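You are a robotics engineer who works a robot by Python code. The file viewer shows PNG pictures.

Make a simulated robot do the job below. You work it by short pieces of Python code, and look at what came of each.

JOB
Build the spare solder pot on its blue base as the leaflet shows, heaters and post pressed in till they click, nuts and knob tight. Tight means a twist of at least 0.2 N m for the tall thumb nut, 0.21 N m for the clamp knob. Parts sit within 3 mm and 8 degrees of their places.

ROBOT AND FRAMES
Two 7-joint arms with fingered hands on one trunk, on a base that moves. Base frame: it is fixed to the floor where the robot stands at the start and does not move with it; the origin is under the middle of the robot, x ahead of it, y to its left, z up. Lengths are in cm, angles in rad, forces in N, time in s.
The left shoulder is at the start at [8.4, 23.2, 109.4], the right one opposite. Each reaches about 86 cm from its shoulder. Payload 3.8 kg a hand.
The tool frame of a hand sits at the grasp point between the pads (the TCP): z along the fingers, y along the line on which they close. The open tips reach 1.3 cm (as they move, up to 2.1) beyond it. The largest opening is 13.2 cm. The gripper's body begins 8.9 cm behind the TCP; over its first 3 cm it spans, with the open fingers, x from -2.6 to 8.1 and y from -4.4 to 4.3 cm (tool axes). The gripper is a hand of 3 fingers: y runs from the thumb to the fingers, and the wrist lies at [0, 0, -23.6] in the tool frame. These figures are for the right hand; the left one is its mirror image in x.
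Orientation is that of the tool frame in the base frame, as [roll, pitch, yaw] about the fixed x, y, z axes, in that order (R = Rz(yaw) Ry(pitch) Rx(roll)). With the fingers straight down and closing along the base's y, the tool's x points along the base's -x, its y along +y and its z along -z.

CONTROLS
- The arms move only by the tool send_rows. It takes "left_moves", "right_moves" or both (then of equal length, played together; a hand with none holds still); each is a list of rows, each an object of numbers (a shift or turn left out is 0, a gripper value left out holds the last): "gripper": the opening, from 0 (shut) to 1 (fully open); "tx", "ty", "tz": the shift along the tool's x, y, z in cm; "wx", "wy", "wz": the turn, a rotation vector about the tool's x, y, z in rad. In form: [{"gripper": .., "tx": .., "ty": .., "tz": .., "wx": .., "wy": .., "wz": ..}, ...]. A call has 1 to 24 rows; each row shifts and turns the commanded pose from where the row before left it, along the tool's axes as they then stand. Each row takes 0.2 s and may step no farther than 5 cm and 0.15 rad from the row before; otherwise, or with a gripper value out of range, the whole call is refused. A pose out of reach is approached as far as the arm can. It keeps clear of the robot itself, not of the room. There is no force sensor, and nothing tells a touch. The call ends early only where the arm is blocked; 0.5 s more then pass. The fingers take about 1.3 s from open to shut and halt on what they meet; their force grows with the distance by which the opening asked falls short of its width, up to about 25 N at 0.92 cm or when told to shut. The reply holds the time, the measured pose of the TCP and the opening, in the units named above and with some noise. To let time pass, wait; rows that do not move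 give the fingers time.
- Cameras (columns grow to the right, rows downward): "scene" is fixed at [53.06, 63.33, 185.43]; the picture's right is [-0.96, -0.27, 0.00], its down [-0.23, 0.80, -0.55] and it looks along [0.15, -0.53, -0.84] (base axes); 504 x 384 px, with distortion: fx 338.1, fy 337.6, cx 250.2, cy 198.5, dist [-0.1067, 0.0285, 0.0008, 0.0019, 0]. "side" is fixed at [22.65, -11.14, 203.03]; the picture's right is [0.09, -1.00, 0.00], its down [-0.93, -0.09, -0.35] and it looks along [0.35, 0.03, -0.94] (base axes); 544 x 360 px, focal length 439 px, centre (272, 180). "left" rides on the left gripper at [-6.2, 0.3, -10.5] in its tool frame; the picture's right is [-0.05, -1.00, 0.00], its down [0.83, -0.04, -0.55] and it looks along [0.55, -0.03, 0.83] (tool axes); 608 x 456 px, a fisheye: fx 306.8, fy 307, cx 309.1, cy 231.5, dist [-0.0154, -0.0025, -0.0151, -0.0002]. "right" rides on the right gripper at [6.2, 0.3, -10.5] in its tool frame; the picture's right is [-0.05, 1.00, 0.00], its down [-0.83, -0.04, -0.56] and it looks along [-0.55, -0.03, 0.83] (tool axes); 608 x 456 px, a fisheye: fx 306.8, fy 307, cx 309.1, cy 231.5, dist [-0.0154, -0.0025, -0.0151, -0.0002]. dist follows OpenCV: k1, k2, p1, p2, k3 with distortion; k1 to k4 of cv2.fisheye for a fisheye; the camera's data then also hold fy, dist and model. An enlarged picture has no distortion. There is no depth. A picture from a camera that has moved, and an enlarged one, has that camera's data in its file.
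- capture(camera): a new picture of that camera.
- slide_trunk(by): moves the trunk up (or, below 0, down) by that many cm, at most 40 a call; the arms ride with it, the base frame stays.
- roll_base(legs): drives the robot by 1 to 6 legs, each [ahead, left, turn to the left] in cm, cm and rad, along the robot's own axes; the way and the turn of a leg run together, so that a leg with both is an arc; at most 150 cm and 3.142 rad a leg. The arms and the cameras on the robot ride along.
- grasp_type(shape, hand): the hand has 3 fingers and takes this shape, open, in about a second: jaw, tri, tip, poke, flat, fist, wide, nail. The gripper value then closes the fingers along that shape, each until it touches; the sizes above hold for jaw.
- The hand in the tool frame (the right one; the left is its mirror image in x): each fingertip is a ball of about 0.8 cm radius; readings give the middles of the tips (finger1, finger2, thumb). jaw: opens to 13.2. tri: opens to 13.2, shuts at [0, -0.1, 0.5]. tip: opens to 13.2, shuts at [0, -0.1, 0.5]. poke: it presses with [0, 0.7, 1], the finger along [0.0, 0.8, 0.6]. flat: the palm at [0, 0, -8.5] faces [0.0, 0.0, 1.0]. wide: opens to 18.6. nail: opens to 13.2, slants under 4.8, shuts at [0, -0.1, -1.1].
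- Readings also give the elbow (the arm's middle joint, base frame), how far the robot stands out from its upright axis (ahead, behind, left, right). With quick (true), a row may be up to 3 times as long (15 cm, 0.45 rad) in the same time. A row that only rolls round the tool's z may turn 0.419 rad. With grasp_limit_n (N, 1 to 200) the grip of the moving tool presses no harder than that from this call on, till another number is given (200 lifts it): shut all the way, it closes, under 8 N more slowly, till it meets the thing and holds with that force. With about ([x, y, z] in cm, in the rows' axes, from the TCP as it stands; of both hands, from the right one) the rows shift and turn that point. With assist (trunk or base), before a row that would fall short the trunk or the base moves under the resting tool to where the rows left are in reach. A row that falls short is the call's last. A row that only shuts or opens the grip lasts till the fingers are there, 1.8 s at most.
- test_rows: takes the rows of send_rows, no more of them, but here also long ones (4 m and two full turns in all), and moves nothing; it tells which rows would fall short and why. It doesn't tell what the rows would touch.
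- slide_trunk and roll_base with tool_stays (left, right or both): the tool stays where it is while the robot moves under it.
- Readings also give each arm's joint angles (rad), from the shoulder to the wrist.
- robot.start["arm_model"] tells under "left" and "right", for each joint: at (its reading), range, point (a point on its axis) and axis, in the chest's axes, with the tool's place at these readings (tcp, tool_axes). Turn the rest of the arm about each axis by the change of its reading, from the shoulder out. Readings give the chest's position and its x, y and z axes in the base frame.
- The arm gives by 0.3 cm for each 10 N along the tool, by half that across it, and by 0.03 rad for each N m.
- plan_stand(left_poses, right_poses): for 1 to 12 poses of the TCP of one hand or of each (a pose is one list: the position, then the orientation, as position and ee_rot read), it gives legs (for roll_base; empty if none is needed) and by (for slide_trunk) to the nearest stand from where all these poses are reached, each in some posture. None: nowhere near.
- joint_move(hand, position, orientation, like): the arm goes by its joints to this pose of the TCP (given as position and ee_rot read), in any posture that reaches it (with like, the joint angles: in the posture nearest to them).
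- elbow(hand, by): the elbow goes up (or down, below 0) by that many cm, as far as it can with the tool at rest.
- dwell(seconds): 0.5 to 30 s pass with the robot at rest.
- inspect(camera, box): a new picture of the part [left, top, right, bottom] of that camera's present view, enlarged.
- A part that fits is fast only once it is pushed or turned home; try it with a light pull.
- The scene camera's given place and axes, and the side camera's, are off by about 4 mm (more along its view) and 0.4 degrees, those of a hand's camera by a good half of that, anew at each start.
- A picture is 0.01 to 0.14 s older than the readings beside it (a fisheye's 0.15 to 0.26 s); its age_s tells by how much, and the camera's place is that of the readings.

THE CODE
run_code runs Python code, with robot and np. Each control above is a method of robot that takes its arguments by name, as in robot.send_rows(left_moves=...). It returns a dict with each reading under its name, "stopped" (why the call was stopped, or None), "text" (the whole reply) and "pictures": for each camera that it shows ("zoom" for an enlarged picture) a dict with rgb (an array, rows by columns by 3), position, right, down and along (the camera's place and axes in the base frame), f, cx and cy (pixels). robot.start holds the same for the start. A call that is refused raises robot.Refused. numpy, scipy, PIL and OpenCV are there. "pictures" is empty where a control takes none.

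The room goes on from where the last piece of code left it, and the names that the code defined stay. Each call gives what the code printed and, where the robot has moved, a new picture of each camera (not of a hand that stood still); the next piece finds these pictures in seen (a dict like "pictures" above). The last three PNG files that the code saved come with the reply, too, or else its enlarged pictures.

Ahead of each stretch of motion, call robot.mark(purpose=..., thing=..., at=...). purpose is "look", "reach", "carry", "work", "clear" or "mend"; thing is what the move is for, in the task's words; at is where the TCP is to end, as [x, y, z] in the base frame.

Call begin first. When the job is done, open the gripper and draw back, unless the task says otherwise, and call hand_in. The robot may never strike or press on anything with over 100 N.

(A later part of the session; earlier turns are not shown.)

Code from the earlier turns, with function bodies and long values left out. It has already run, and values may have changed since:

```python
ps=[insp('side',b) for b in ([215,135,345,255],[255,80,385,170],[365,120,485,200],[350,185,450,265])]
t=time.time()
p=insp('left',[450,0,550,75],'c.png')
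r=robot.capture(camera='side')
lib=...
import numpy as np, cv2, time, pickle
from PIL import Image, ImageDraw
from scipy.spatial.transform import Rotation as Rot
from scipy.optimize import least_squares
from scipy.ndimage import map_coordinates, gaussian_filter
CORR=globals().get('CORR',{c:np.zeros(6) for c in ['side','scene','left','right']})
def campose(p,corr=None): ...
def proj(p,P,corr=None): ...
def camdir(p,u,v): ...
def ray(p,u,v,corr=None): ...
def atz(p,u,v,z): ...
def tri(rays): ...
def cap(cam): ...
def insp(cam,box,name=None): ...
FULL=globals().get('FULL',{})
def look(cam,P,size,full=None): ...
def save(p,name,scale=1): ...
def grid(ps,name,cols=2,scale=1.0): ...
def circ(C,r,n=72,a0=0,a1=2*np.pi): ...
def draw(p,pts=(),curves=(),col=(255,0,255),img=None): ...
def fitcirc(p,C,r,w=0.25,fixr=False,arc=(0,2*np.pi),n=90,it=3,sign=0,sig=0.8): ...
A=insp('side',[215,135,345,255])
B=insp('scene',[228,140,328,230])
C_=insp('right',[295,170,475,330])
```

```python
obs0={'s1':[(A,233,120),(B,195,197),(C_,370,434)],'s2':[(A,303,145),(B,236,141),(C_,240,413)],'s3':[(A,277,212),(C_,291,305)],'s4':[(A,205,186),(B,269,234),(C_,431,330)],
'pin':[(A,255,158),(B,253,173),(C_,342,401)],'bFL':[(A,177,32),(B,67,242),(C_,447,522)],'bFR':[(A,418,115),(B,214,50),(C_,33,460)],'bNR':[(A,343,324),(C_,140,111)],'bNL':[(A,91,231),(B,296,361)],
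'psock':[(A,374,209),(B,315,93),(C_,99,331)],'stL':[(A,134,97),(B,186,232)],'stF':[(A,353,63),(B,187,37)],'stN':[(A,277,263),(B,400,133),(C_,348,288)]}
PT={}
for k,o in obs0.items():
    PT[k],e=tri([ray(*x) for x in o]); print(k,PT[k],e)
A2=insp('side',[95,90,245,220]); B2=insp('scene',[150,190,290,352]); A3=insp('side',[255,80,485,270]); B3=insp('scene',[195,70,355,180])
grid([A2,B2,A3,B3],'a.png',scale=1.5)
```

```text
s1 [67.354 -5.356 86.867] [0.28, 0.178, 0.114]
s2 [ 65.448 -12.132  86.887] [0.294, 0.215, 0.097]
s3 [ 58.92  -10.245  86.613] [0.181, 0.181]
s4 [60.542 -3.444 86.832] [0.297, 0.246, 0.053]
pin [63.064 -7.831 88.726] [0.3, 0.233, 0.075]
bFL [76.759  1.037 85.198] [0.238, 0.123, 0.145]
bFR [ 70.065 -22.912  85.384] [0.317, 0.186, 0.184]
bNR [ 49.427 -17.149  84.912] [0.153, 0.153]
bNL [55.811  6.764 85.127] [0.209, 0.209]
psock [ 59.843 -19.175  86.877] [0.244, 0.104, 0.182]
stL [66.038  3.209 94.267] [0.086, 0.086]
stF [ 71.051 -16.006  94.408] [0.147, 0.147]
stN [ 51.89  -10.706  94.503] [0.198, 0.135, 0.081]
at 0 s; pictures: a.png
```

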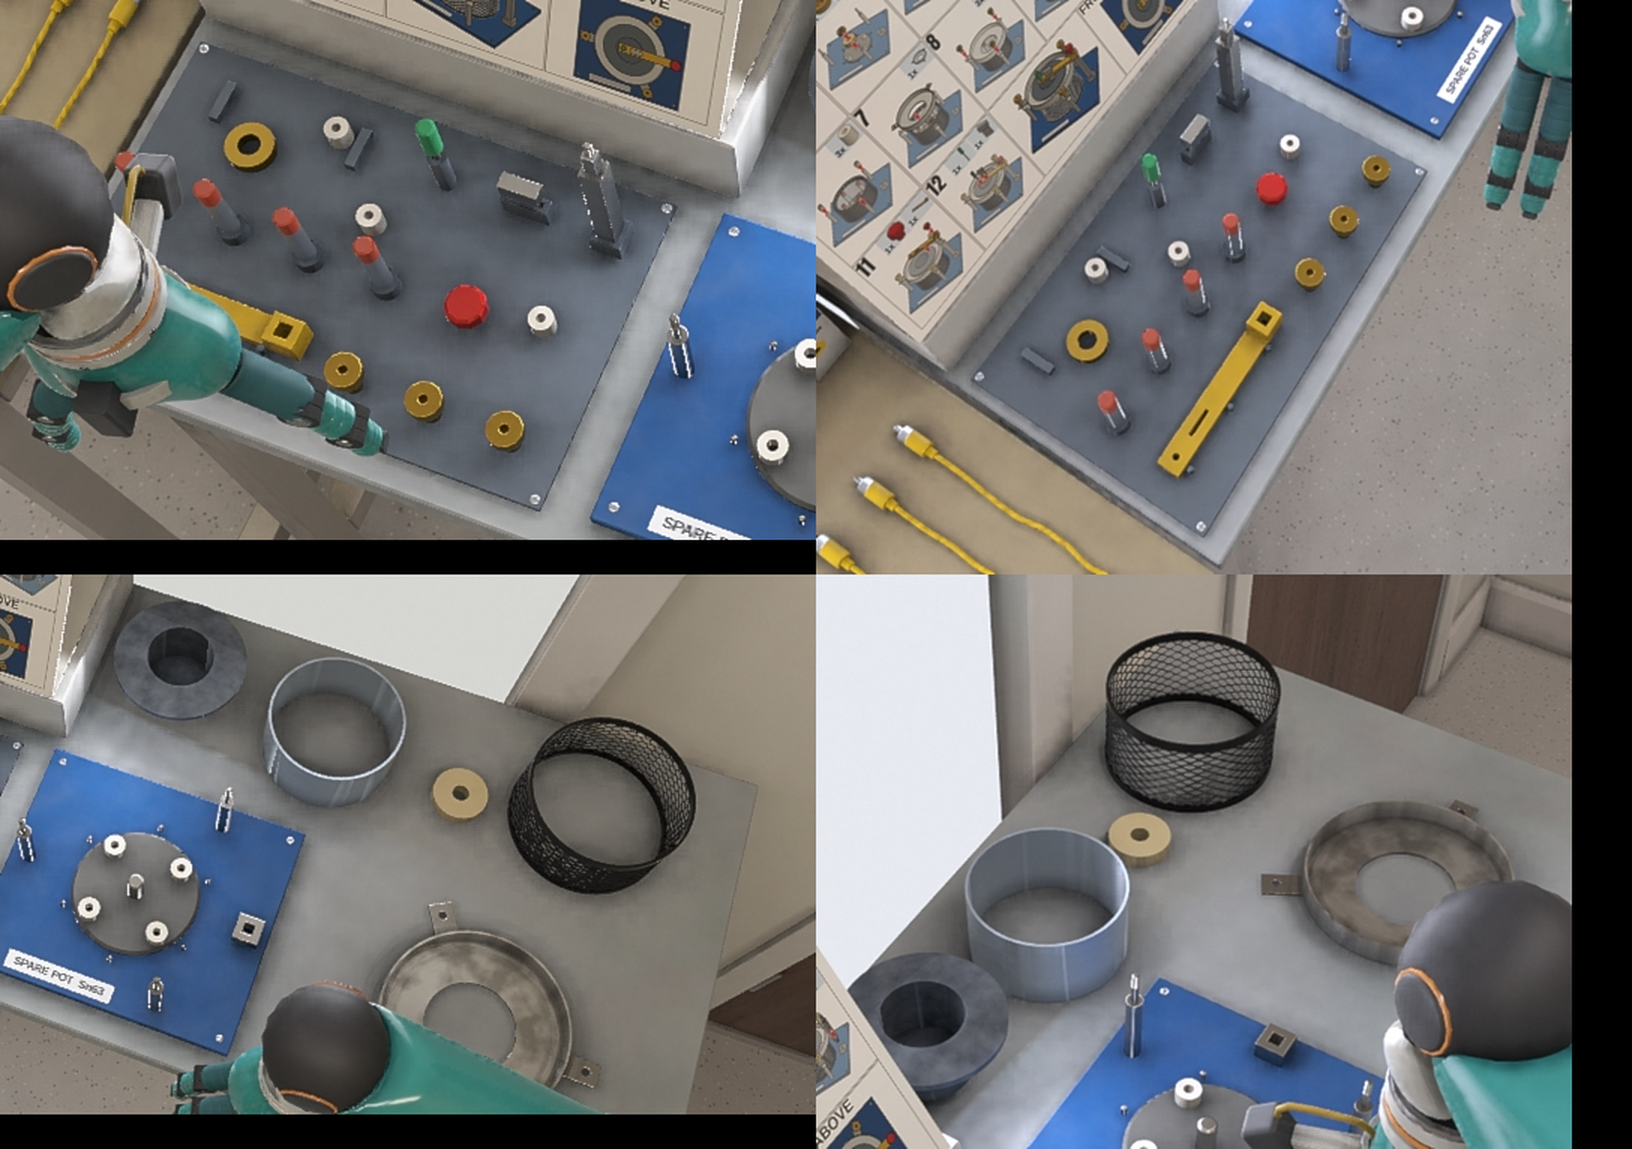

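```python
def a2(u,v): return (A2,u/1.5,v/1.5)
def b2(u,v): return (B2,(u-816)/1.5,v/1.5)
def a3(u,v): return (A3,u/1.5,(v-574.5)/1.5)
def b3(u,v): return (B3,(u-816)/1.5,(v-574.5)/1.5)
o2={'tFL':[a2(204,48),b2(979,376)],'tNR':[a2(535,499),b2(1420,171)],'ring':[a2(249,144),b2(1087,339)],'sp1':[a2(336,128),b2(1095,267)],'sp2':[a2(370,214),b2(1178,250)],'sp3':[a2(540,317),b2(1290,143)],
'h1':[a2(124,159),b2(1106,398)],'h2':[a2(204,188),b2(1151,336)],'h3':[a2(284,217),b2(1191,277)],'h4':[a2(364,246),b2(1231,221)],'probe':[a2(427,127),b2(1149,161)],'skim':[a2(521,184),b2(1194,127)],'post':[a2(586,146),b2(1224,20)],
'knob':[a2(466,303),b2(1271,186)],'n1':[a2(343,369),b2(1310,271)],'n2':[a2(422,398),b2(1344,218)],'n3':[a2(504,428),b2(1376,167)],'armsq':[a2(284,330),b2(1264,317)],
'disc':[a3(460,793),b3(1140,834)],'refl':[a3(337,718),b3(1047,886)],'mesh':[a3(613,791),b3(1193,690)],'cruc':[a3(180,657),b3(922,1015)],'ear1':[a3(442,915),b3(1277,884)],'ear2':[a3(585,1072),b3(1463,808)]}
for k,o in o2.items():
    PT[k],e=tri([ray(*x) for x in o]); print(k,PT[k],e)
PT['tFR']=atz(*a2(667,209),PT['tFL'][2]); PT['tNL']=atz(*b2(1201,526),PT['tFL'][2]); print(PT['tFR'],PT['tNL'])
R_=[insp('right',b) for b in ([90,140,250,300],[190,300,420,400])]; L_=[insp('left',b) for b in ([230,0,400,60],[400,0,570,140])]
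grid(R_+L_,'a.png',scale=1.2)
```

```text
tFL [88.383 42.017 84.639] [0.1, 0.1]
tNR [55.98  12.249 84.669] [0.204, 0.204]
ring [80.325 36.647 85.595] [0.11, 0.11]
sp1 [81.923 30.431 86.16 ] [0.101, 0.101]
sp2 [75.35  26.779 86.07 ] [0.171, 0.171]
sp3 [68.58  13.563 86.253] [0.184, 0.184]
h1 [75.371 42.376 91.797] [0.082, 0.082]
h2 [73.742 36.561 91.609] [0.143, 0.143]
h3 [72.227 30.778 91.429] [0.107, 0.107]
h4 [70.543 24.978 91.512] [0.138, 0.138]
probe [79.148 21.955 92.72 ] [0.193, 0.193]
skim [77.304 15.791 88.991] [0.16, 0.16]
post [75.662  9.698 98.955] [0.085, 0.085]
knob [68.92  18.682 86.843] [0.167, 0.167]
n1 [63.078 26.001 87.55 ] [0.15, 0.15]
n2 [61.475 20.291 87.635] [0.163, 0.163]
n3 [59.904 14.47  87.591] [0.155, 0.155]
armsq [65.868 30.859 86.669] [0.12, 0.12]
disc [ 76.596 -39.858  86.199] [0.211, 0.211]
refl [ 81.249 -26.353  91.413] [0.185, 0.185]
mesh [ 75.316 -53.091  92.212] [0.302, 0.302]
cruc [ 86.679 -10.205  91.455] [0.168, 0.168]
ear1 [ 63.618 -38.348  85.018] [0.294, 0.294]
ear2 [ 49.059 -51.722  85.746] [0.243, 0.243]
[78.574  6.034 84.639] [65.857 48.319 84.639]
at 0 s; pictures: a.png
```

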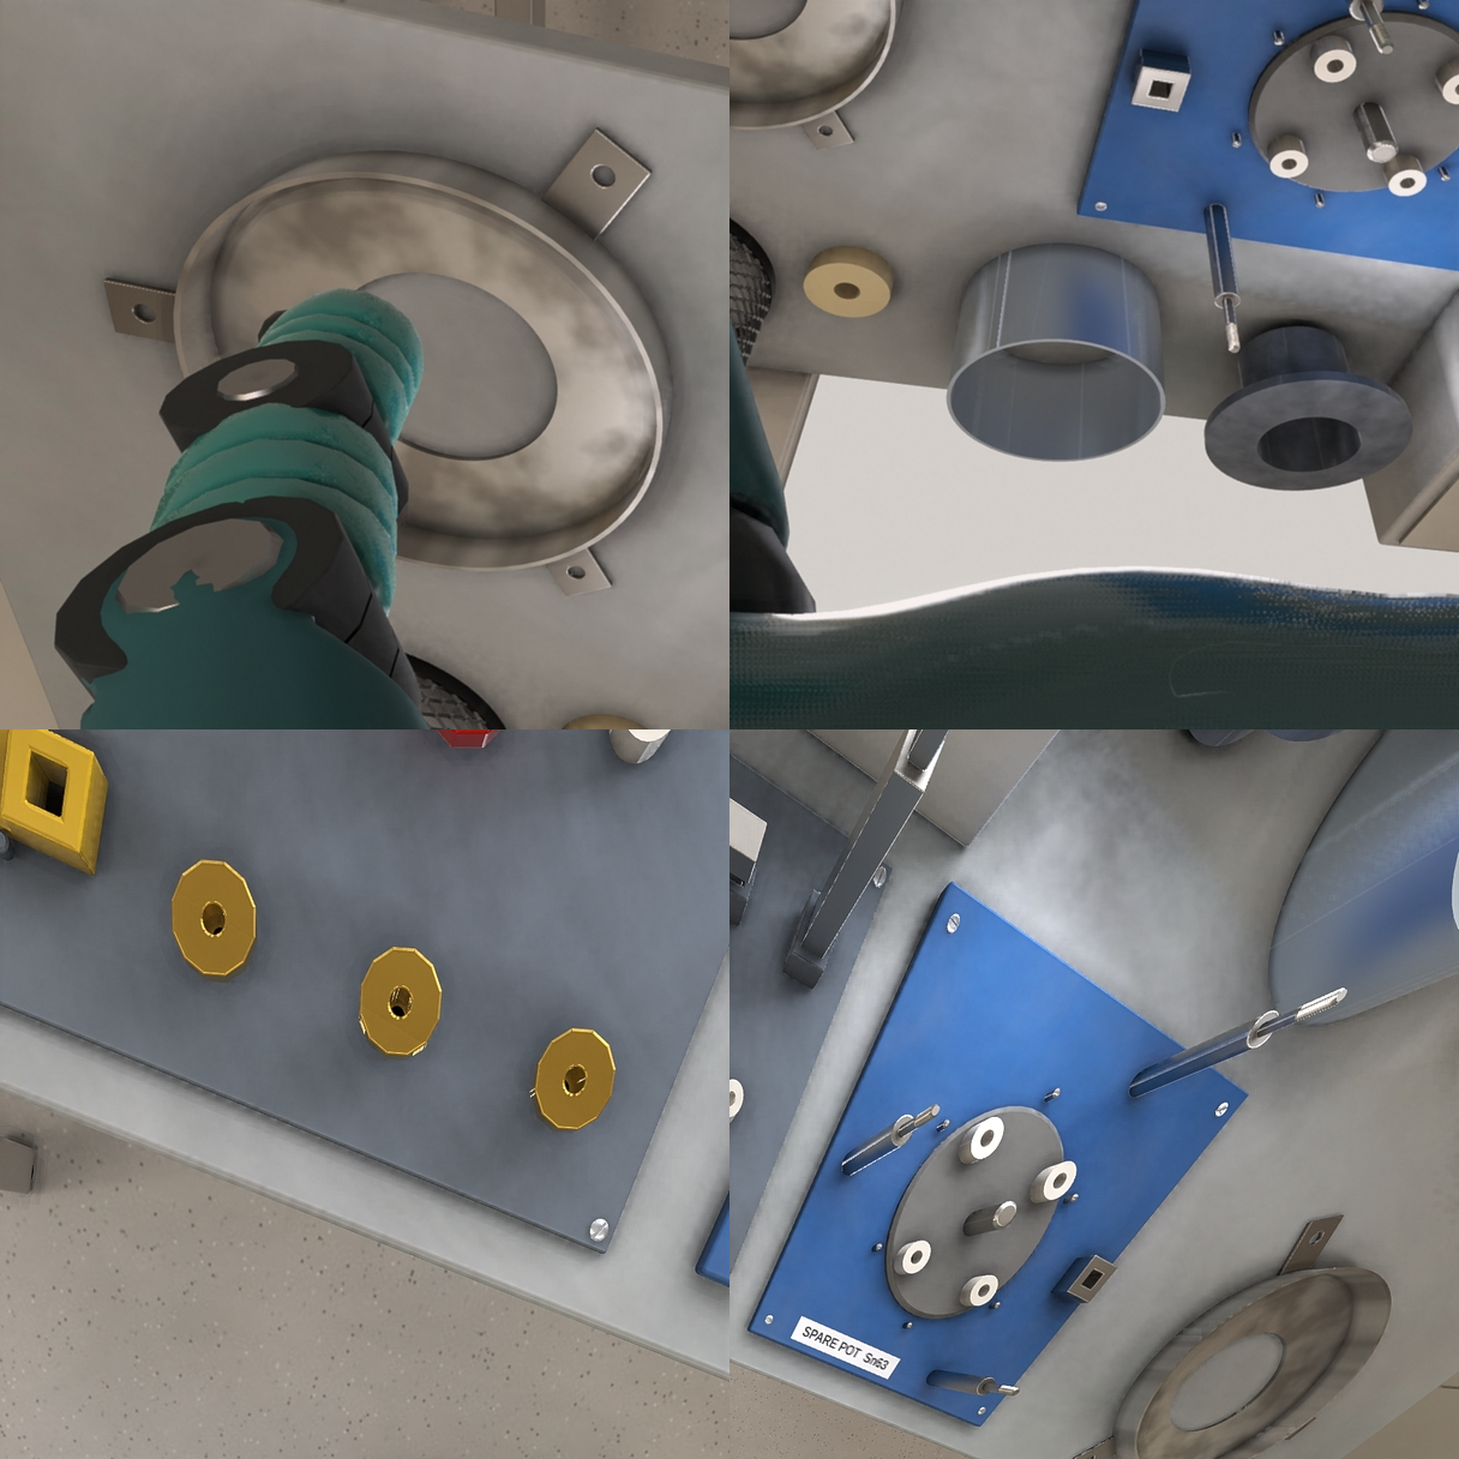

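```python
np.set_printoptions(precision=4,suppress=True,linewidth=170)
for c in ['left','right']:
    for p in (robot.start['pictures'][c],FULL[c],cap(c)):
        print(c,p['position'],p['right'],p['down'],p['along'])
print({k:v for k,v in robot.start.items() if k not in('pictures','arm_model','text')})
print([m for m in dir(robot) if not m.startswith('_')])
ps=[look('scene',[49,22,122],16),look('scene',[38.8,-20.6,113],16),look('side',[49,15,121],12),look('side',[38.8,-13,112],12)]
grid(ps,'a.png',scale=1.5)
ps=[insp('left',[560,230,608,330]),insp('right',[430,140,560,270]),insp('left',[430,180,540,300])]
grid(ps,'b.png',cols=3)
```

```text
left [ 55.44  22.35 128.9 ] [ 0.0525 -0.9986  0.0009] [-0.8309 -0.0431  0.5548] [-0.554  -0.0299 -0.832 ]
left [ 55.44  22.35 128.9 ] [ 0.0525 -0.9986  0.0009] [-0.8309 -0.0431  0.5548] [-0.554  -0.0299 -0.832 ]
left [ 55.44  22.35 128.9 ] [ 0.0525 -0.9986  0.0009] [-0.8309 -0.0431  0.5548] [-0.554  -0.0299 -0.832 ]
right [ 32.59 -20.25 119.5 ] [ 0.0533  0.9985 -0.0004] [ 0.8312 -0.0441  0.5544] [ 0.5535 -0.0299 -0.8323]
right [ 32.59 -20.25 119.5 ] [ 0.0533  0.9985 -0.0004] [ 0.8312 -0.0441  0.5544] [ 0.5535 -0.0299 -0.8323]
right [ 32.59 -20.25 119.5 ] [ 0.0533  0.9985 -0.0004] [ 0.8312 -0.0441  0.5544] [ 0.5535 -0.0299 -0.8323]
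{'stopped': None, 'time': 0.0, 'left_position': [49.14, 22.06, 118.54], 'left_ee_rot': [3.141, -0.001, -3.141], 'left_finger_gap': 13.2, 'left_shape': 'jaw', 'left_fingertips': [[-1.21, 7.4, 0.54], [1.26, 7.37, 0.52], [-0.04, -7.5, 0.41]], 'left_joint angles': [2.662, 1.192, -1.51, 1.344, -1.03, 2.011, -0.754], 'left_elbow': [29.53, 39.32, 128.13], 'right_position': [38.78, -20.57, 108.98], 'right_ee_rot': [-3.141, 0.0, 3.141], 'right_finger_gap': 13.2, 'right_shape': 'jaw', 'right_fingertips': [[1.2, 7.41, 0.5], [-1.22, 7.43, 0.44], [-0.02, -7.49, 0.45]], 'right_joint angles': [2.122, 1.339, -0.84, 1.995, 2.126, -2.011, -0.239], 'right_elbow': [30.08, -45.61, 118.53], 'trunk travel left (down, up)': [-37.5, 10.7], 'robot x, y, heading': [-0.14, 0.29, -0.005], 'stands out': [57.8, 28.0, 46.5, 52.7], 'chest position': [4.05, -0.02, 107.52], 'chest axes': [[0.8929, 0.0, -0.4503], [0.0, 1.0, 0.0], [0.4503, 0.0, 0.8929]]}
['Refused', 'start']
at 0 s; pictures: a.png, b.png
```

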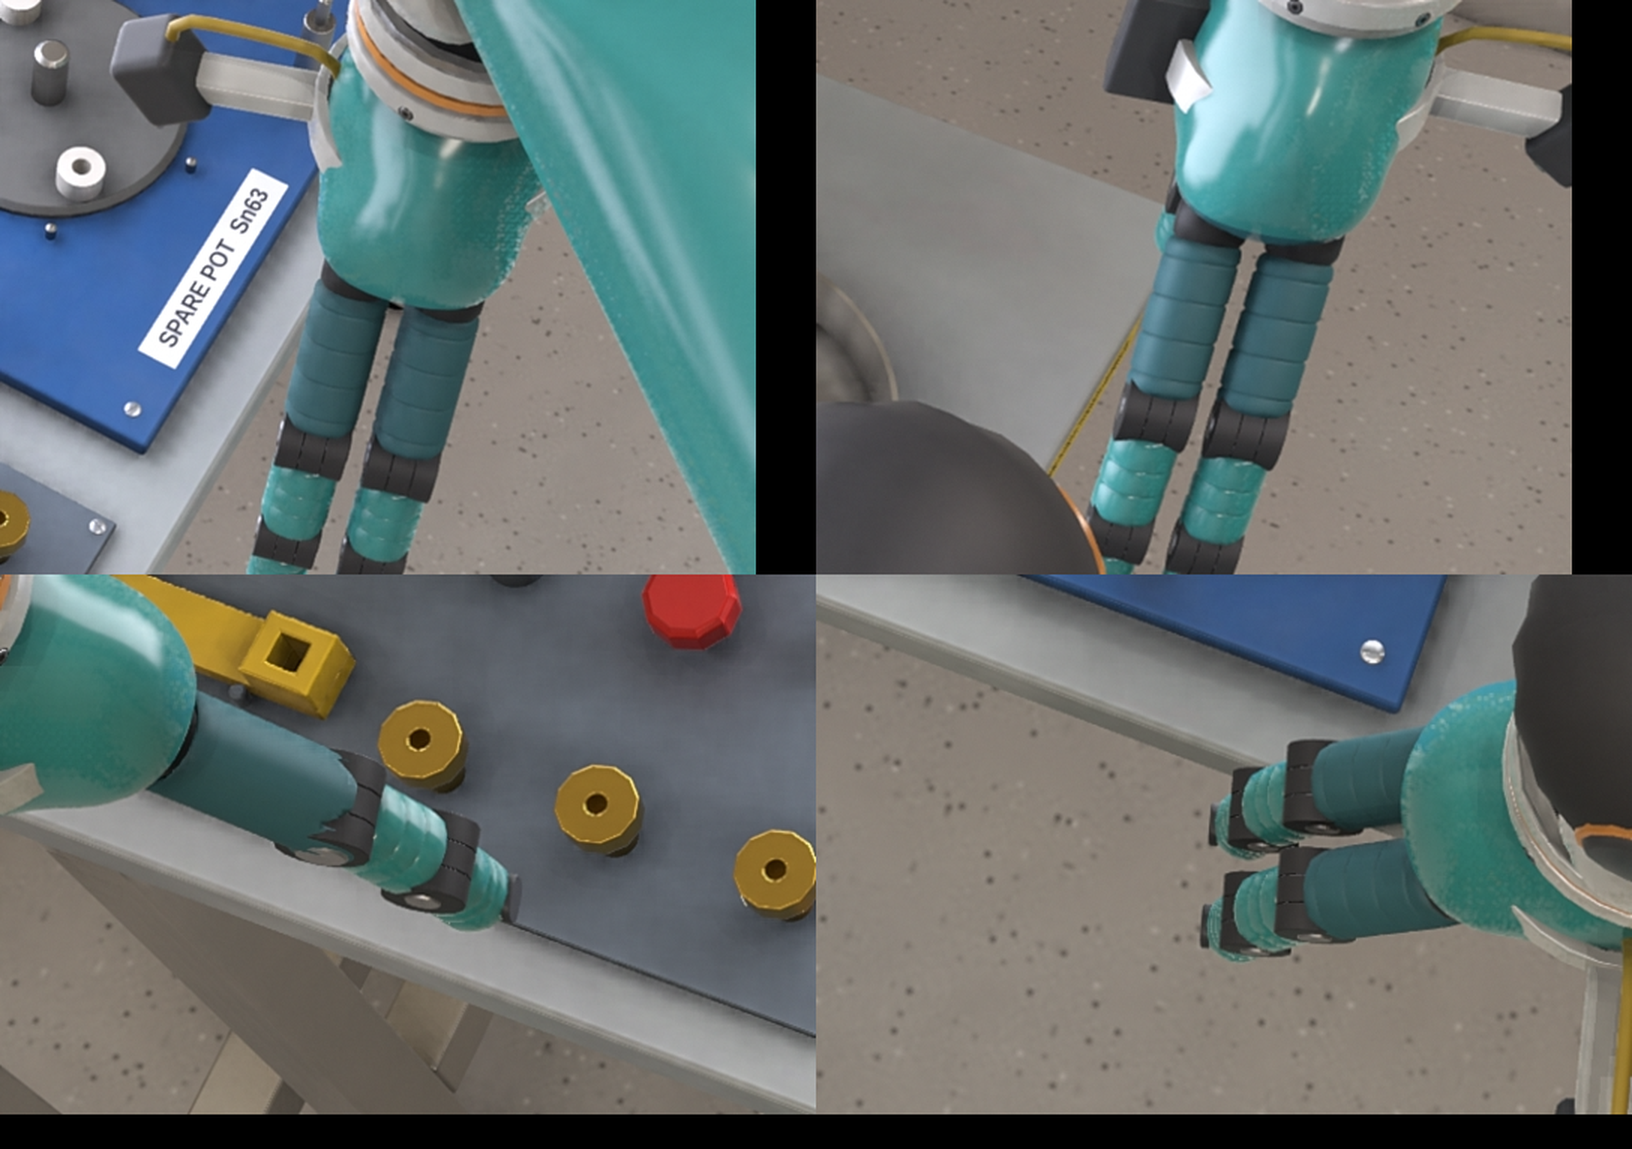

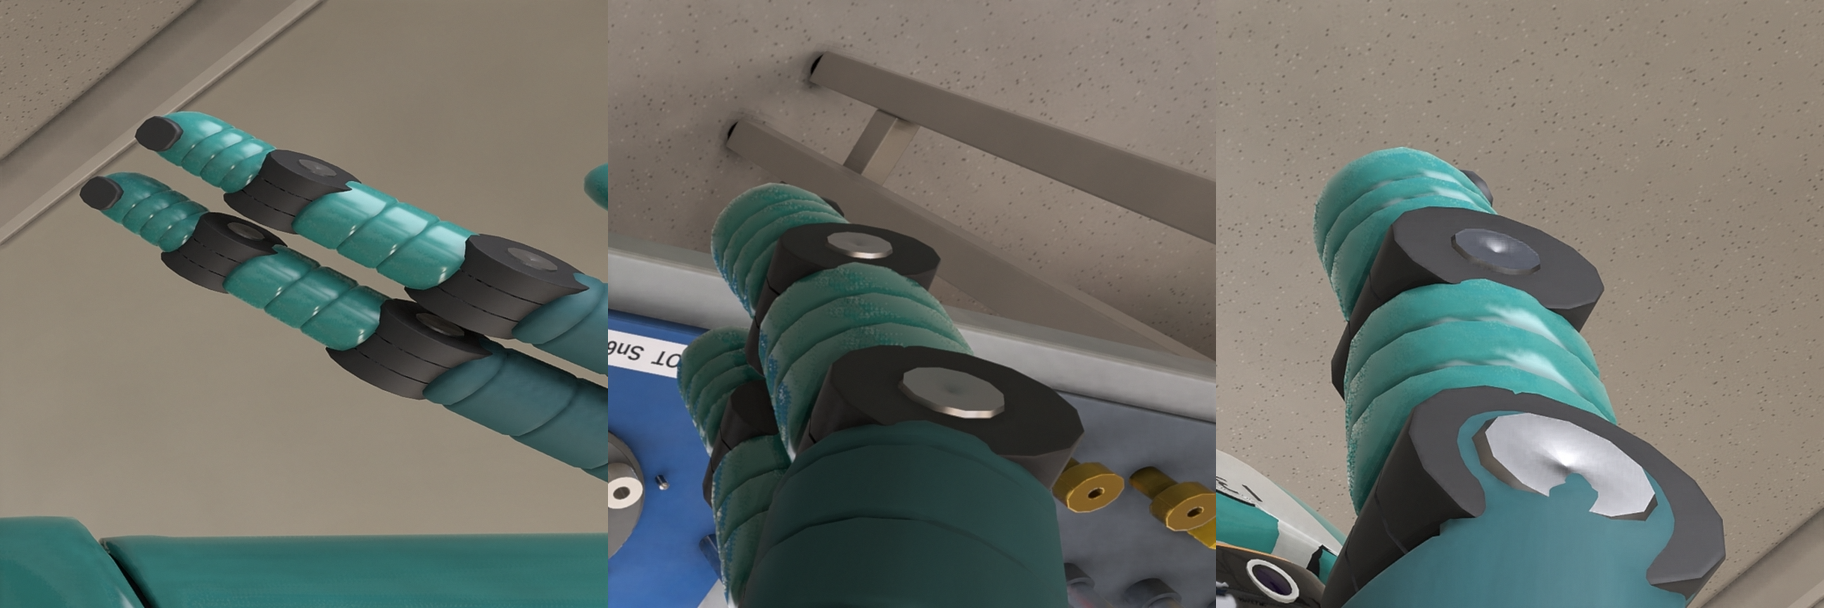

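```python
lib2=r'''
OBS=globals().get('OBS',[])   # (name, camera data, direction in the camera, sigma rad, view id)
def slim(p): return {k:v for k,v in p.items() if k!='rgb'}
def addobs(name,p,uv=None,P=None,sig=0.03):
    if P is not None: uv=proj(p,np.array(P,float))
    key=(p['cam'],)+tuple(np.round(p['position'],2))+tuple(np.round(p['right'],4))
    OBS[:]=[o for o in OBS if not(o[0]==name and o[4]==key)]
    OBS.append((name,slim(p),camdir(p,*uv),sig,key))
LEVEL=globals().get('LEVEL',[])
def bundle(vs=(0.025,0.0007),verbose=True,extra=None):
    names=sorted({o[0] for o in OBS}); ni={n:i for i,n in enumerate(names)}
    cams=['side','scene','left','right']; views=sorted({o[4] for o in OBS if o[4][0] in('left','right')}); vi={v:i for i,v in enumerate(views)}
    x0=np.r_[np.concatenate([CORR[c] for c in cams]),np.zeros(6*len(views)),np.concatenate([PT[n] for n in names])]
    nb=24+6*len(views)
    O=[];Rs=[]
    for o in OBS:
        a,b=campose(o[1],np.zeros(6)); O.append(a); Rs.append(b)
    O=np.array(O);Rs=np.array(Rs);D=np.array([o[2] for o in OBS]);S=np.array([o[3] for o in OBS])
    ci=np.array([cams.index(o[4][0]) for o in OBS]); wi=np.array([vi.get(o[4],len(views)) for o in OBS]); pi=np.array([ni[o[0]] for o in OBS])
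    pr=np.array([[.4,.4,.6,.007,.007,.007]]*2+[[.2,.2,.3,.004,.004,.004]]*2)
    def err(x):
        c=x[:24].reshape(4,6)[ci]+np.vstack([x[24:nb].reshape(-1,6),np.zeros(6)])[wi]
        o=O+np.einsum('nij,nj->ni',Rs,c[:,:3]); d=np.einsum('nij,nj->ni',Rs,Rot.from_rotvec(c[:,3:]).apply(D))
        return np.cross(x[nb:].reshape(-1,3)[pi]-o,d)
    def res(x):
        P=x[nb:].reshape(-1,3); e=err(x)/S[:,None]
        n=np.linalg.norm(e,axis=1,keepdims=True); e=e/np.sqrt(np.sqrt(1+(n/2)**2))
        r=[e.ravel(),(x[:24].reshape(4,6)/pr).ravel(),(x[24:nb].reshape(-1,6)/np.repeat(vs,3)).ravel(),(x[nb:]-x0[nb:])/5]
        for g in LEVEL:
            z=np.array([P[ni[n],2] for n in g if n in ni])
            if len(z)>1: r.append((z-z.mean())/0.01)
        if extra: r.append(extra({n:P[i] for n,i in ni.items()}))
        return np.concatenate(r)
    s=least_squares(res,x0,x_scale='jac',max_nfev=30); x=s.x
    for i,c in enumerate(cams): CORR[c]=x[6*i:6*i+6].copy()
    cov=np.linalg.inv(s.jac.T@s.jac); sd=np.sqrt(np.diag(cov))
    for n,i in ni.items(): PT[n]=x[nb+3*i:nb+3*i+3].copy()
    e=np.linalg.norm(err(x),axis=1)
    if verbose:
        for i,c in enumerate(cams): print(c,CORR[c].round(4),'sd',sd[6*i:6*i+6].round(4),'rms %.3f n %d'%(np.sqrt(np.mean(e[ci==i]**2)) if (ci==i).any() else 0,(ci==i).sum()))
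        print('worst',[(OBS[i][0],OBS[i][4][0],round(e[i],3)) for i in np.argsort(-e/S)[:6]])
        print('views',np.abs(x[24:nb].reshape(-1,6)).max(0).round(4) if views else '')
    return {n:sd[nb+3*i:nb+3*i+3] for n,i in ni.items()}
'''
open('lib2.py','w').write(lib2); exec(lib2)
for k,o in list(obs0.items())+list(o2.items()):
    if k in('refl','mesh','cruc','stL','stF','stN','post','skim'): continue
    for p,u,v in o: addobs(k,p,(u,v),sig=0.08)
def g4(i,u,v):
    return (R_+L_)[i],(u/1.2-608*(i%2),v/1.2-608*(i//2))
for k,i,u,v in [('ear2',0,143,313),('ear1',0,576,573),('disc',1,846,290),('n1',2,213,917),('n2',2,400,1000),('n3',2,574,1079),('tNR',2,599,1230),('armsq',2,47,786),
   ('bFL',3,953,922),('bFR',3,1222,1109),('bNL',3,769,1320),('bNR',3,982,1410),('s1',3,987,1138),('s2',3,1060,1181),('s3',3,982,1291),('s4',3,916,1256),('pin',3,1004,1214),('psock',3,1094,1278),('ear1',3,1317,1238)]:
    p,uv=g4(i,u,v); addobs(k,p,uv,sig=0.08)
LEVEL[:]=[['s1','s2','s3','s4'],['bFL','bFR','bNL','bNR'],['tFL','tNR','tFR','tNL'],['sp1','sp2','sp3'],['h1','h2','h3','h4'],['n1','n2','n3'],['ear1','ear2','ear3'],['stL','stF','stN'],['shL','shF','shN']]
sd=bundle()
for k in sd: print(k,PT[k].round(2),sd[k].round(2))
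```

```text
side [-0.2633 -0.055  -0.1291 -0.0006 -0.0002  0.0008] sd [0.3138 0.3332 0.3692 0.0029 0.0027 0.0024] rms 0.038 n 29
scene [ 0.1562 -0.2578 -0.0262 -0.0042 -0.0058 -0.0027] sd [0.3124 0.2921 0.3843 0.0026 0.0029 0.0029] rms 0.072 n 27
left [ 0.0008 -0.0011  0.1491 -0.001   0.0004  0.0031] sd [0.1599 0.1665 0.201  0.0032 0.0025 0.0028] rms 0.042 n 16
right [-0.011   0.046   0.0293 -0.0005  0.0005  0.0002] sd [0.1727 0.1718 0.1967 0.0031 0.0029 0.0025] rms 0.036 n 12
worst [('ear2', 'scene', np.float64(0.284)), ('s2', 'scene', np.float64(0.101)), ('h1', 'side', np.float64(0.094)), ('psock', 'scene', np.float64(0.09)), ('s4', 'scene', np.float64(0.089)), ('s2', 'left', np.float64(0.085))]
views [0.0002 0.0007 0.001  0.     0.     0.0001]
armsq [66.02 31.2  86.55] [0.22 0.21 0.32]
bFL [77.14  1.3  84.86] [0.25 0.18 0.28]
bFR [ 70.52 -22.81  84.86] [0.24 0.22 0.28]
bNL [56.03  7.04 84.86] [0.19 0.17 0.28]
bNR [ 49.46 -17.    84.86] [0.19 0.19 0.28]
disc [ 77.2  -39.96  85.25] [0.28 0.28 0.33]
ear1 [ 64.09 -38.36  84.24] [0.24 0.27 0.32]
ear2 [ 49.56 -52.13  84.24] [0.23 0.33 0.32]
h1 [75.6  42.75 91.46] [0.25 0.24 0.28]
h2 [73.92 36.9  91.46] [0.24 0.22 0.28]
h3 [72.37 31.11 91.46] [0.23 0.21 0.28]
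h4 [70.72 25.31 91.46] [0.22 0.2  0.28]
knob [69.15 19.01 86.62] [0.22 0.19 0.31]
n1 [63.26 26.33 87.43] [0.21 0.19 0.28]
n2 [61.69 20.59 87.43] [0.2  0.18 0.28]
n3 [60.11 14.79 87.43] [0.2  0.18 0.28]
pin [63.41 -7.62 88.34] [0.21 0.18 0.27]
probe [79.39 22.29 92.52] [0.25 0.2  0.3 ]
psock [ 60.24 -19.06  86.39] [0.21 0.2  0.29]
ring [80.55 37.02 85.39] [0.27 0.23 0.35]
s1 [67.7  -5.15 86.52] [0.22 0.18 0.27]
s2 [ 65.8  -11.97  86.52] [0.21 0.19 0.27]
s3 [ 58.96 -10.08  86.52] [0.2  0.18 0.27]
s4 [60.86 -3.22 86.52] [0.2  0.17 0.27]
sp1 [82.17 30.8  85.92] [0.27 0.22 0.29]
sp2 [75.56 27.13 85.92] [0.24 0.21 0.29]
sp3 [68.85 13.87 85.92] [0.22 0.19 0.29]
tFL [88.63 42.43 84.41] [0.3  0.26 0.31]
tNR [56.2  12.55 84.41] [0.19 0.18 0.31]
at 0 s; pictures: none, as the robot has not moved
```

```python
RAD={'s1':1.0,'s2':1.0,'s3':1.0,'s4':1.0,'sp1':0.85,'sp2':0.85,'sp3':0.85,'ring':1.8,'disc':2.5,'n1':1.28,'n2':1.28,'n3':1.28,'refl':6.1,'cruc':3.1,'mesh':7.6}
PT['refl']=np.array([81.7,-26.3,90.9]);PT['cruc']=np.array([87.1,-10,91.0]);PT['mesh']=np.array([75.9,-53.3,91.5])
def crop(p,P,rcm,img=None,out=200):
    uv=proj(p,np.array(P,float)); o,R=campose(p); h=rcm*p['f']/((np.array(P)-o)@R[:,2])
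    im=Image.fromarray(p['rgb'] if img is None else img)
    return np.array(im.transform((out,out),Image.EXTENT,(uv[0]-h,uv[1]-h,uv[0]+h,uv[1]+h),Image.BICUBIC))
def meas(cam,names,p=None,w=0.25,add=True,sig=0.015,fixr=False,minq=0.6,size=None):
    tiles=[]
    for n in names:
        q=p if p is not None else look(cam,PT[n],size or max(RAD[n]*2.6,14 if cam in('side','scene') else 6))
        C,r,rms,g=fitcirc(q,PT[n],RAD[n],w=w,fixr=fixr)
        print(cam,n,'d',(C-PT[n])[:2].round(3),'r %.3f rms %.3f good %.2f'%(r,rms,g))
        if add and g>=minq: addobs(n,q,P=C,sig=sig)
        tiles.append(crop(q,C,r*1.5,draw(q,[C],[circ(C,r)])))
    return tiles
T=meas('side',['s1','s2','s3','s4','sp1','sp2','sp3','ring','disc','n1','n2','n3'])+meas('side',['refl','cruc'],w=0.5,sig=0.03)
T+=meas('scene',['s1','s2','s4','sp1','sp2','sp3','ring','disc','n1','n2','n3'])+meas('scene',['refl','cruc'],w=0.5,sig=0.03)
T+=meas('right',['s1','s2','s3','s4','disc'])+meas('left',['s1','s2','s3','s4','n1','n2','n3'])
grid(T,'a.png',cols=8)
```

```text
side s1 d [-0.004  0.003] r 1.058 rms 0.004 good 1.00
side s2 d [ 0.017 -0.012] r 1.057 rms 0.002 good 1.00
side s3 d [ 0.01  -0.027] r 1.056 rms 0.004 good 1.00
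side s4 d [-0.021 -0.042] r 1.057 rms 0.005 good 1.00
side sp1 d [-0.005 -0.009] r 0.902 rms 0.005 good 0.97
side sp2 d [-0.082  0.047] r 0.903 rms 0.005 good 0.97
side sp3 d [-0.043 -0.055] r 0.904 rms 0.007 good 0.97
side ring d [-0.053 -0.021] r 1.801 rms 0.005 good 0.99
side disc d [-0.009 -0.028] r 2.808 rms 0.004 good 1.00
side n1 d [-0.054 -0.008] r 1.276 rms 0.013 good 1.00
side n2 d [-0.073 -0.065] r 1.277 rms 0.013 good 1.00
side n3 d [-0.082 -0.058] r 1.277 rms 0.012 good 0.96
side refl d [0.035 0.055] r 6.607 rms 0.005 good 0.99
side cruc d [ 0.063 -0.037] r 3.405 rms 0.007 good 0.99
scene s1 d [-0.015 -0.111] r 1.060 rms 0.006 good 0.96
scene s2 d [ 0.027 -0.107] r 1.057 rms 0.007 good 0.94
scene s4 d [-0.025 -0.139] r 1.056 rms 0.005 good 0.94
scene sp1 d [0.008 0.021] r 0.905 rms 0.004 good 1.00
scene sp2 d [-0.067  0.088] r 0.905 rms 0.005 good 1.00
scene sp3 d [-0.008 -0.023] r 0.903 rms 0.003 good 1.00
scene ring d [-0.009  0.059] r 1.799 rms 0.004 good 1.00
scene disc d [0.03  0.007] r 2.806 rms 0.008 good 1.00
scene n1 d [-0.014  0.087] r 1.275 rms 0.013 good 0.99
scene n2 d [-0.017  0.049] r 1.276 rms 0.014 good 0.93
scene n3 d [-0.065  0.08 ] r 1.248 rms 0.022 good 0.86
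scene refl d [0.081 0.086] r 6.603 rms 0.006 good 0.97
scene cruc d [ 0.067 -0.065] r 3.404 rms 0.010 good 0.99
right s1 d [0.069 0.057] r 1.054 rms 0.003 good 1.00
right s2 d [0.106 0.041] r 1.053 rms 0.003 good 1.00
right s3 d [0.092 0.02 ] r 1.053 rms 0.003 good 1.00
right s4 d [0.05  0.009] r 1.052 rms 0.004 good 0.99
right disc d [0.076 0.02 ] r 2.807 rms 0.005 good 1.00
left s1 d [-0.009 -0.061] r 1.050 rms 0.005 good 0.98
left s2 d [ 0.008 -0.082] r 1.051 rms 0.004 good 0.96
left s3 d [ 0.003 -0.109] r 1.050 rms 0.004 good 0.94
left s4 d [-0.023 -0.116] r 1.050 rms 0.005 good 0.97
left n1 d [0.004 0.003] r 1.253 rms 0.017 good 0.89
left n2 d [-0.029 -0.033] r 1.256 rms 0.017 good 0.78
left n3 d [-0.015 -0.001] r 1.250 rms 0.016 good 0.81
at 0 s; pictures: a.png
```

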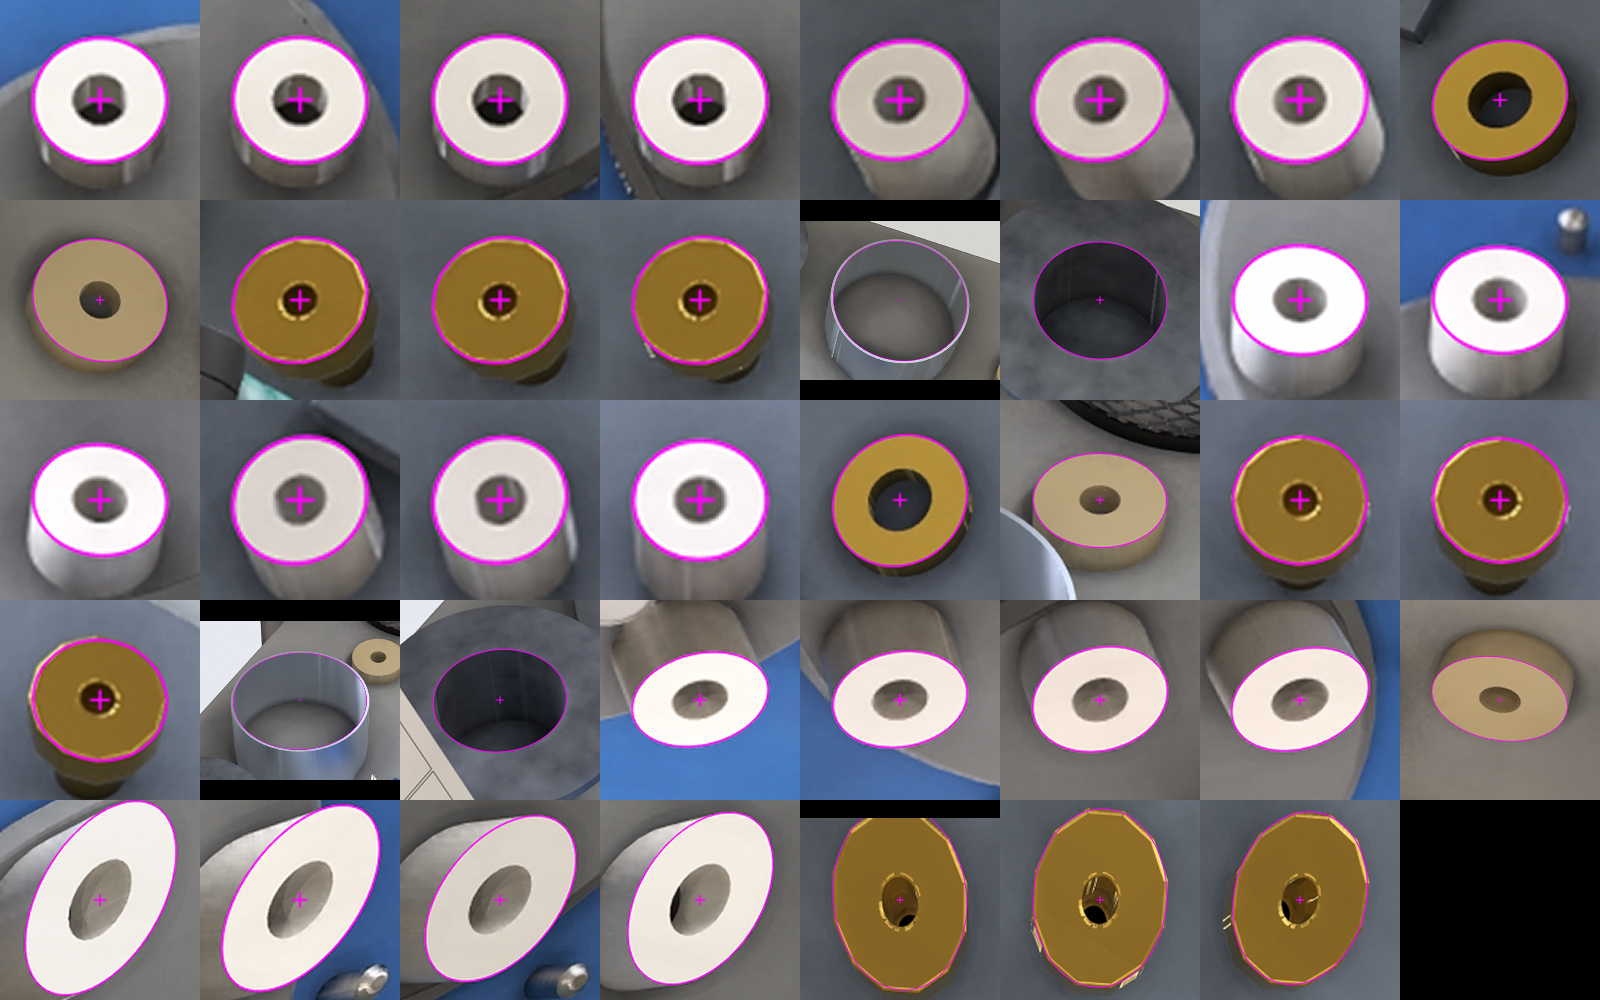

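```python
RAD.update({k:1.05 for k in['s1','s2','s3','s4']}); RAD.update({k:0.9 for k in['sp1','sp2','sp3']}); RAD.update(disc=2.8,refl=6.6,cruc=3.4)
OBS[:]=[o for o in OBS if not(o[0]=='ear2' and o[4][0]=='scene') and not (o[0] in('n1','n2','n3') and o[4][0]=='left' and False)]
sd=bundle()
for k in sd: print(k,PT[k].round(2),end='; ')
print()
T=[]
def one(cam,C,r,w=0.2,size=None,p=None,name='',**kw):
    q=p or look(cam,C,size or max(r*2.6,14 if cam in('side','scene') else 5))
    C2,r2,rms,g=fitcirc(q,C,r,w=w,**kw); print(name,cam,C2.round(3),'r %.3f rms %.3f good %.2f'%(r2,rms,g))
    T.append(crop(q,C2,max(r2*1.5,1.0),draw(q,[],[circ(C2,r2)]),out=266)); return C2,r2,q
one('right',PT['s3'],0.42,0.12,name='socket hole'); one('side',PT['sp3'],0.35,0.15,name='spacer hole'); one('side',PT['ring'],0.85,0.2,name='ring hole'); one('right',PT['disc'],0.85,0.2,name='disc hole')
one('right',PT['pin'],0.55,0.12,name='pin top'); one('side',PT['cruc'],7.0,0.8,name='flange');one('scene',PT['cruc'],7.0,0.8,name='flange')
one('side',PT['mesh'],8.2,0.8,name='mesh');one('scene',PT['mesh'],8.2,0.8,name='mesh')
PT['drip']=np.array([53,-41.2,86.0])
one('side',PT['drip'],8.7,1.0,name='drip');one('scene',PT['drip'],8.7,1.0,name='drip');one('right',PT['drip'],8.7,1.0,name='drip')
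one('side',[63.35,-7.6,85.3],6.3,0.5,name='hearth');one('right',[63.35,-7.6,85.3],6.3,0.5,name='hearth')
one('side',PT['knob'],1.5,0.3,name='knob');one('side',PT['h3'],0.6,0.2,name='heater');one('scene',PT['h3'],0.6,0.2,name='heater');one('scene',PT['probe'],0.55,0.2,name='probe')
grid(T,'a.png',cols=6)
```

```text
side [-0.1637 -0.0831  0.03   -0.0008 -0.0011  0.0001] sd [0.2422 0.2864 0.3475 0.0024 0.0021 0.0022] rms 0.032 n 31
scene [-0.152  -0.1493  0.0514 -0.0035 -0.0031 -0.004 ] sd [0.279  0.2345 0.3513 0.0019 0.0025 0.0024] rms 0.037 n 28
left [-0.0263  0.0619  0.1666 -0.0002  0.0011  0.0027] sd [0.153  0.1609 0.1807 0.0027 0.002  0.0024] rms 0.028 n 16
right [-0.0402  0.0328  0.027  -0.0009  0.0014  0.0009] sd [0.1657 0.165  0.1806 0.0024 0.0022 0.0021] rms 0.033 n 12
worst [('n3', 'scene', np.float64(0.036)), ('h1', 'side', np.float64(0.096)), ('h1', 'scene', np.float64(0.086)), ('psock', 'right', np.float64(0.078)), ('pin', 'scene', np.float64(0.076)), ('psock', 'scene', np.float64(0.075))]
views [0.0006 0.001  0.0012 0.     0.     0.0001]
armsq [66.01 31.2  86.52]; bFL [77.12  1.32 84.89]; bFR [ 70.51 -22.79  84.89]; bNL [56.02  7.04 84.89]; bNR [ 49.47 -17.    84.89]; cruc [ 87.13 -10.    91.03]; disc [ 77.18 -39.9   85.31]; ear1 [ 64.1  -38.35  84.24]; ear2 [ 49.59 -52.04  84.24]; h1 [75.6  42.74 91.4 ]; h2 [73.92 36.9  91.4 ]; h3 [72.37 31.11 91.4 ]; h4 [70.72 25.31 91.4 ]; knob [69.14 19.   86.59]; n1 [63.27 26.36 87.23]; n2 [61.68 20.56 87.23]; n3 [60.08 14.76 87.23]; pin [63.41 -7.61 88.37]; probe [79.39 22.3  92.46]; psock [ 60.24 -19.05  86.42]; refl [ 81.76 -26.2   90.88]; ring [80.54 37.05 85.24]; s1 [67.65 -5.14 86.67]; s2 [ 65.78 -11.96  86.67]; s3 [ 58.95 -10.09  86.67]; s4 [60.81 -3.27 86.67]; sp1 [82.17 30.81 85.84]; sp2 [75.49 27.2  85.84]; sp3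 [68.83 13.82 85.84]; tFL [88.58 42.42 84.4 ]; tNR [56.2  12.54 84.4 ]; 
socket hole right [ 58.946 -10.089  86.668] r 0.433 rms 0.002 good 1.00
spacer hole side [68.83  13.829 85.845] r 0.345 rms 0.002 good 1.00
ring hole side [80.529 37.055 85.243] r 0.856 rms 0.005 good 1.00
disc hole right [ 77.181 -39.9    85.307] r 0.863 rms 0.004 good 1.00
pin top right [63.498 -7.51  88.367] r 0.605 rms 0.017 good 0.77
flange side [86.899 -9.994 91.025] r 6.791 rms 0.009 good 0.86
flange scene [86.971 -9.683 91.025] r 6.783 rms 0.015 good 0.63
mesh side [ 76.05  -53.243  91.5  ] r 7.877 rms 0.019 good 0.54
mesh scene [ 75.932 -53.469  91.5  ] r 7.893 rms 0.019 good 0.54
drip side [ 52.955 -41.093  86.   ] r 8.983 rms 0.010 good 0.37
drip scene [ 53.029 -41.318  86.   ] r 9.076 rms 0.020 good 0.36
drip right [ 52.85  -41.078  86.   ] r 9.140 rms 0.018 good 0.37
hearth side [63.469 -7.562 85.3  ] r 6.274 rms 0.019 good 0.58
hearth right [63.18  -7.666 85.3  ] r 6.447 rms 0.015 good 0.69
knob side [69.041 19.059 86.59 ] r 1.439 rms 0.020 good 0.77
heater side [72.333 31.134 91.401] r 0.711 rms 0.016 good 0.91
heater scene [72.367 31.158 91.401] r 0.702 rms 0.010 good 0.92
probe scene [79.382 22.284 92.464] r 0.690 rms 0.017 good 0.89
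at 0 s; pictures: a.png
```

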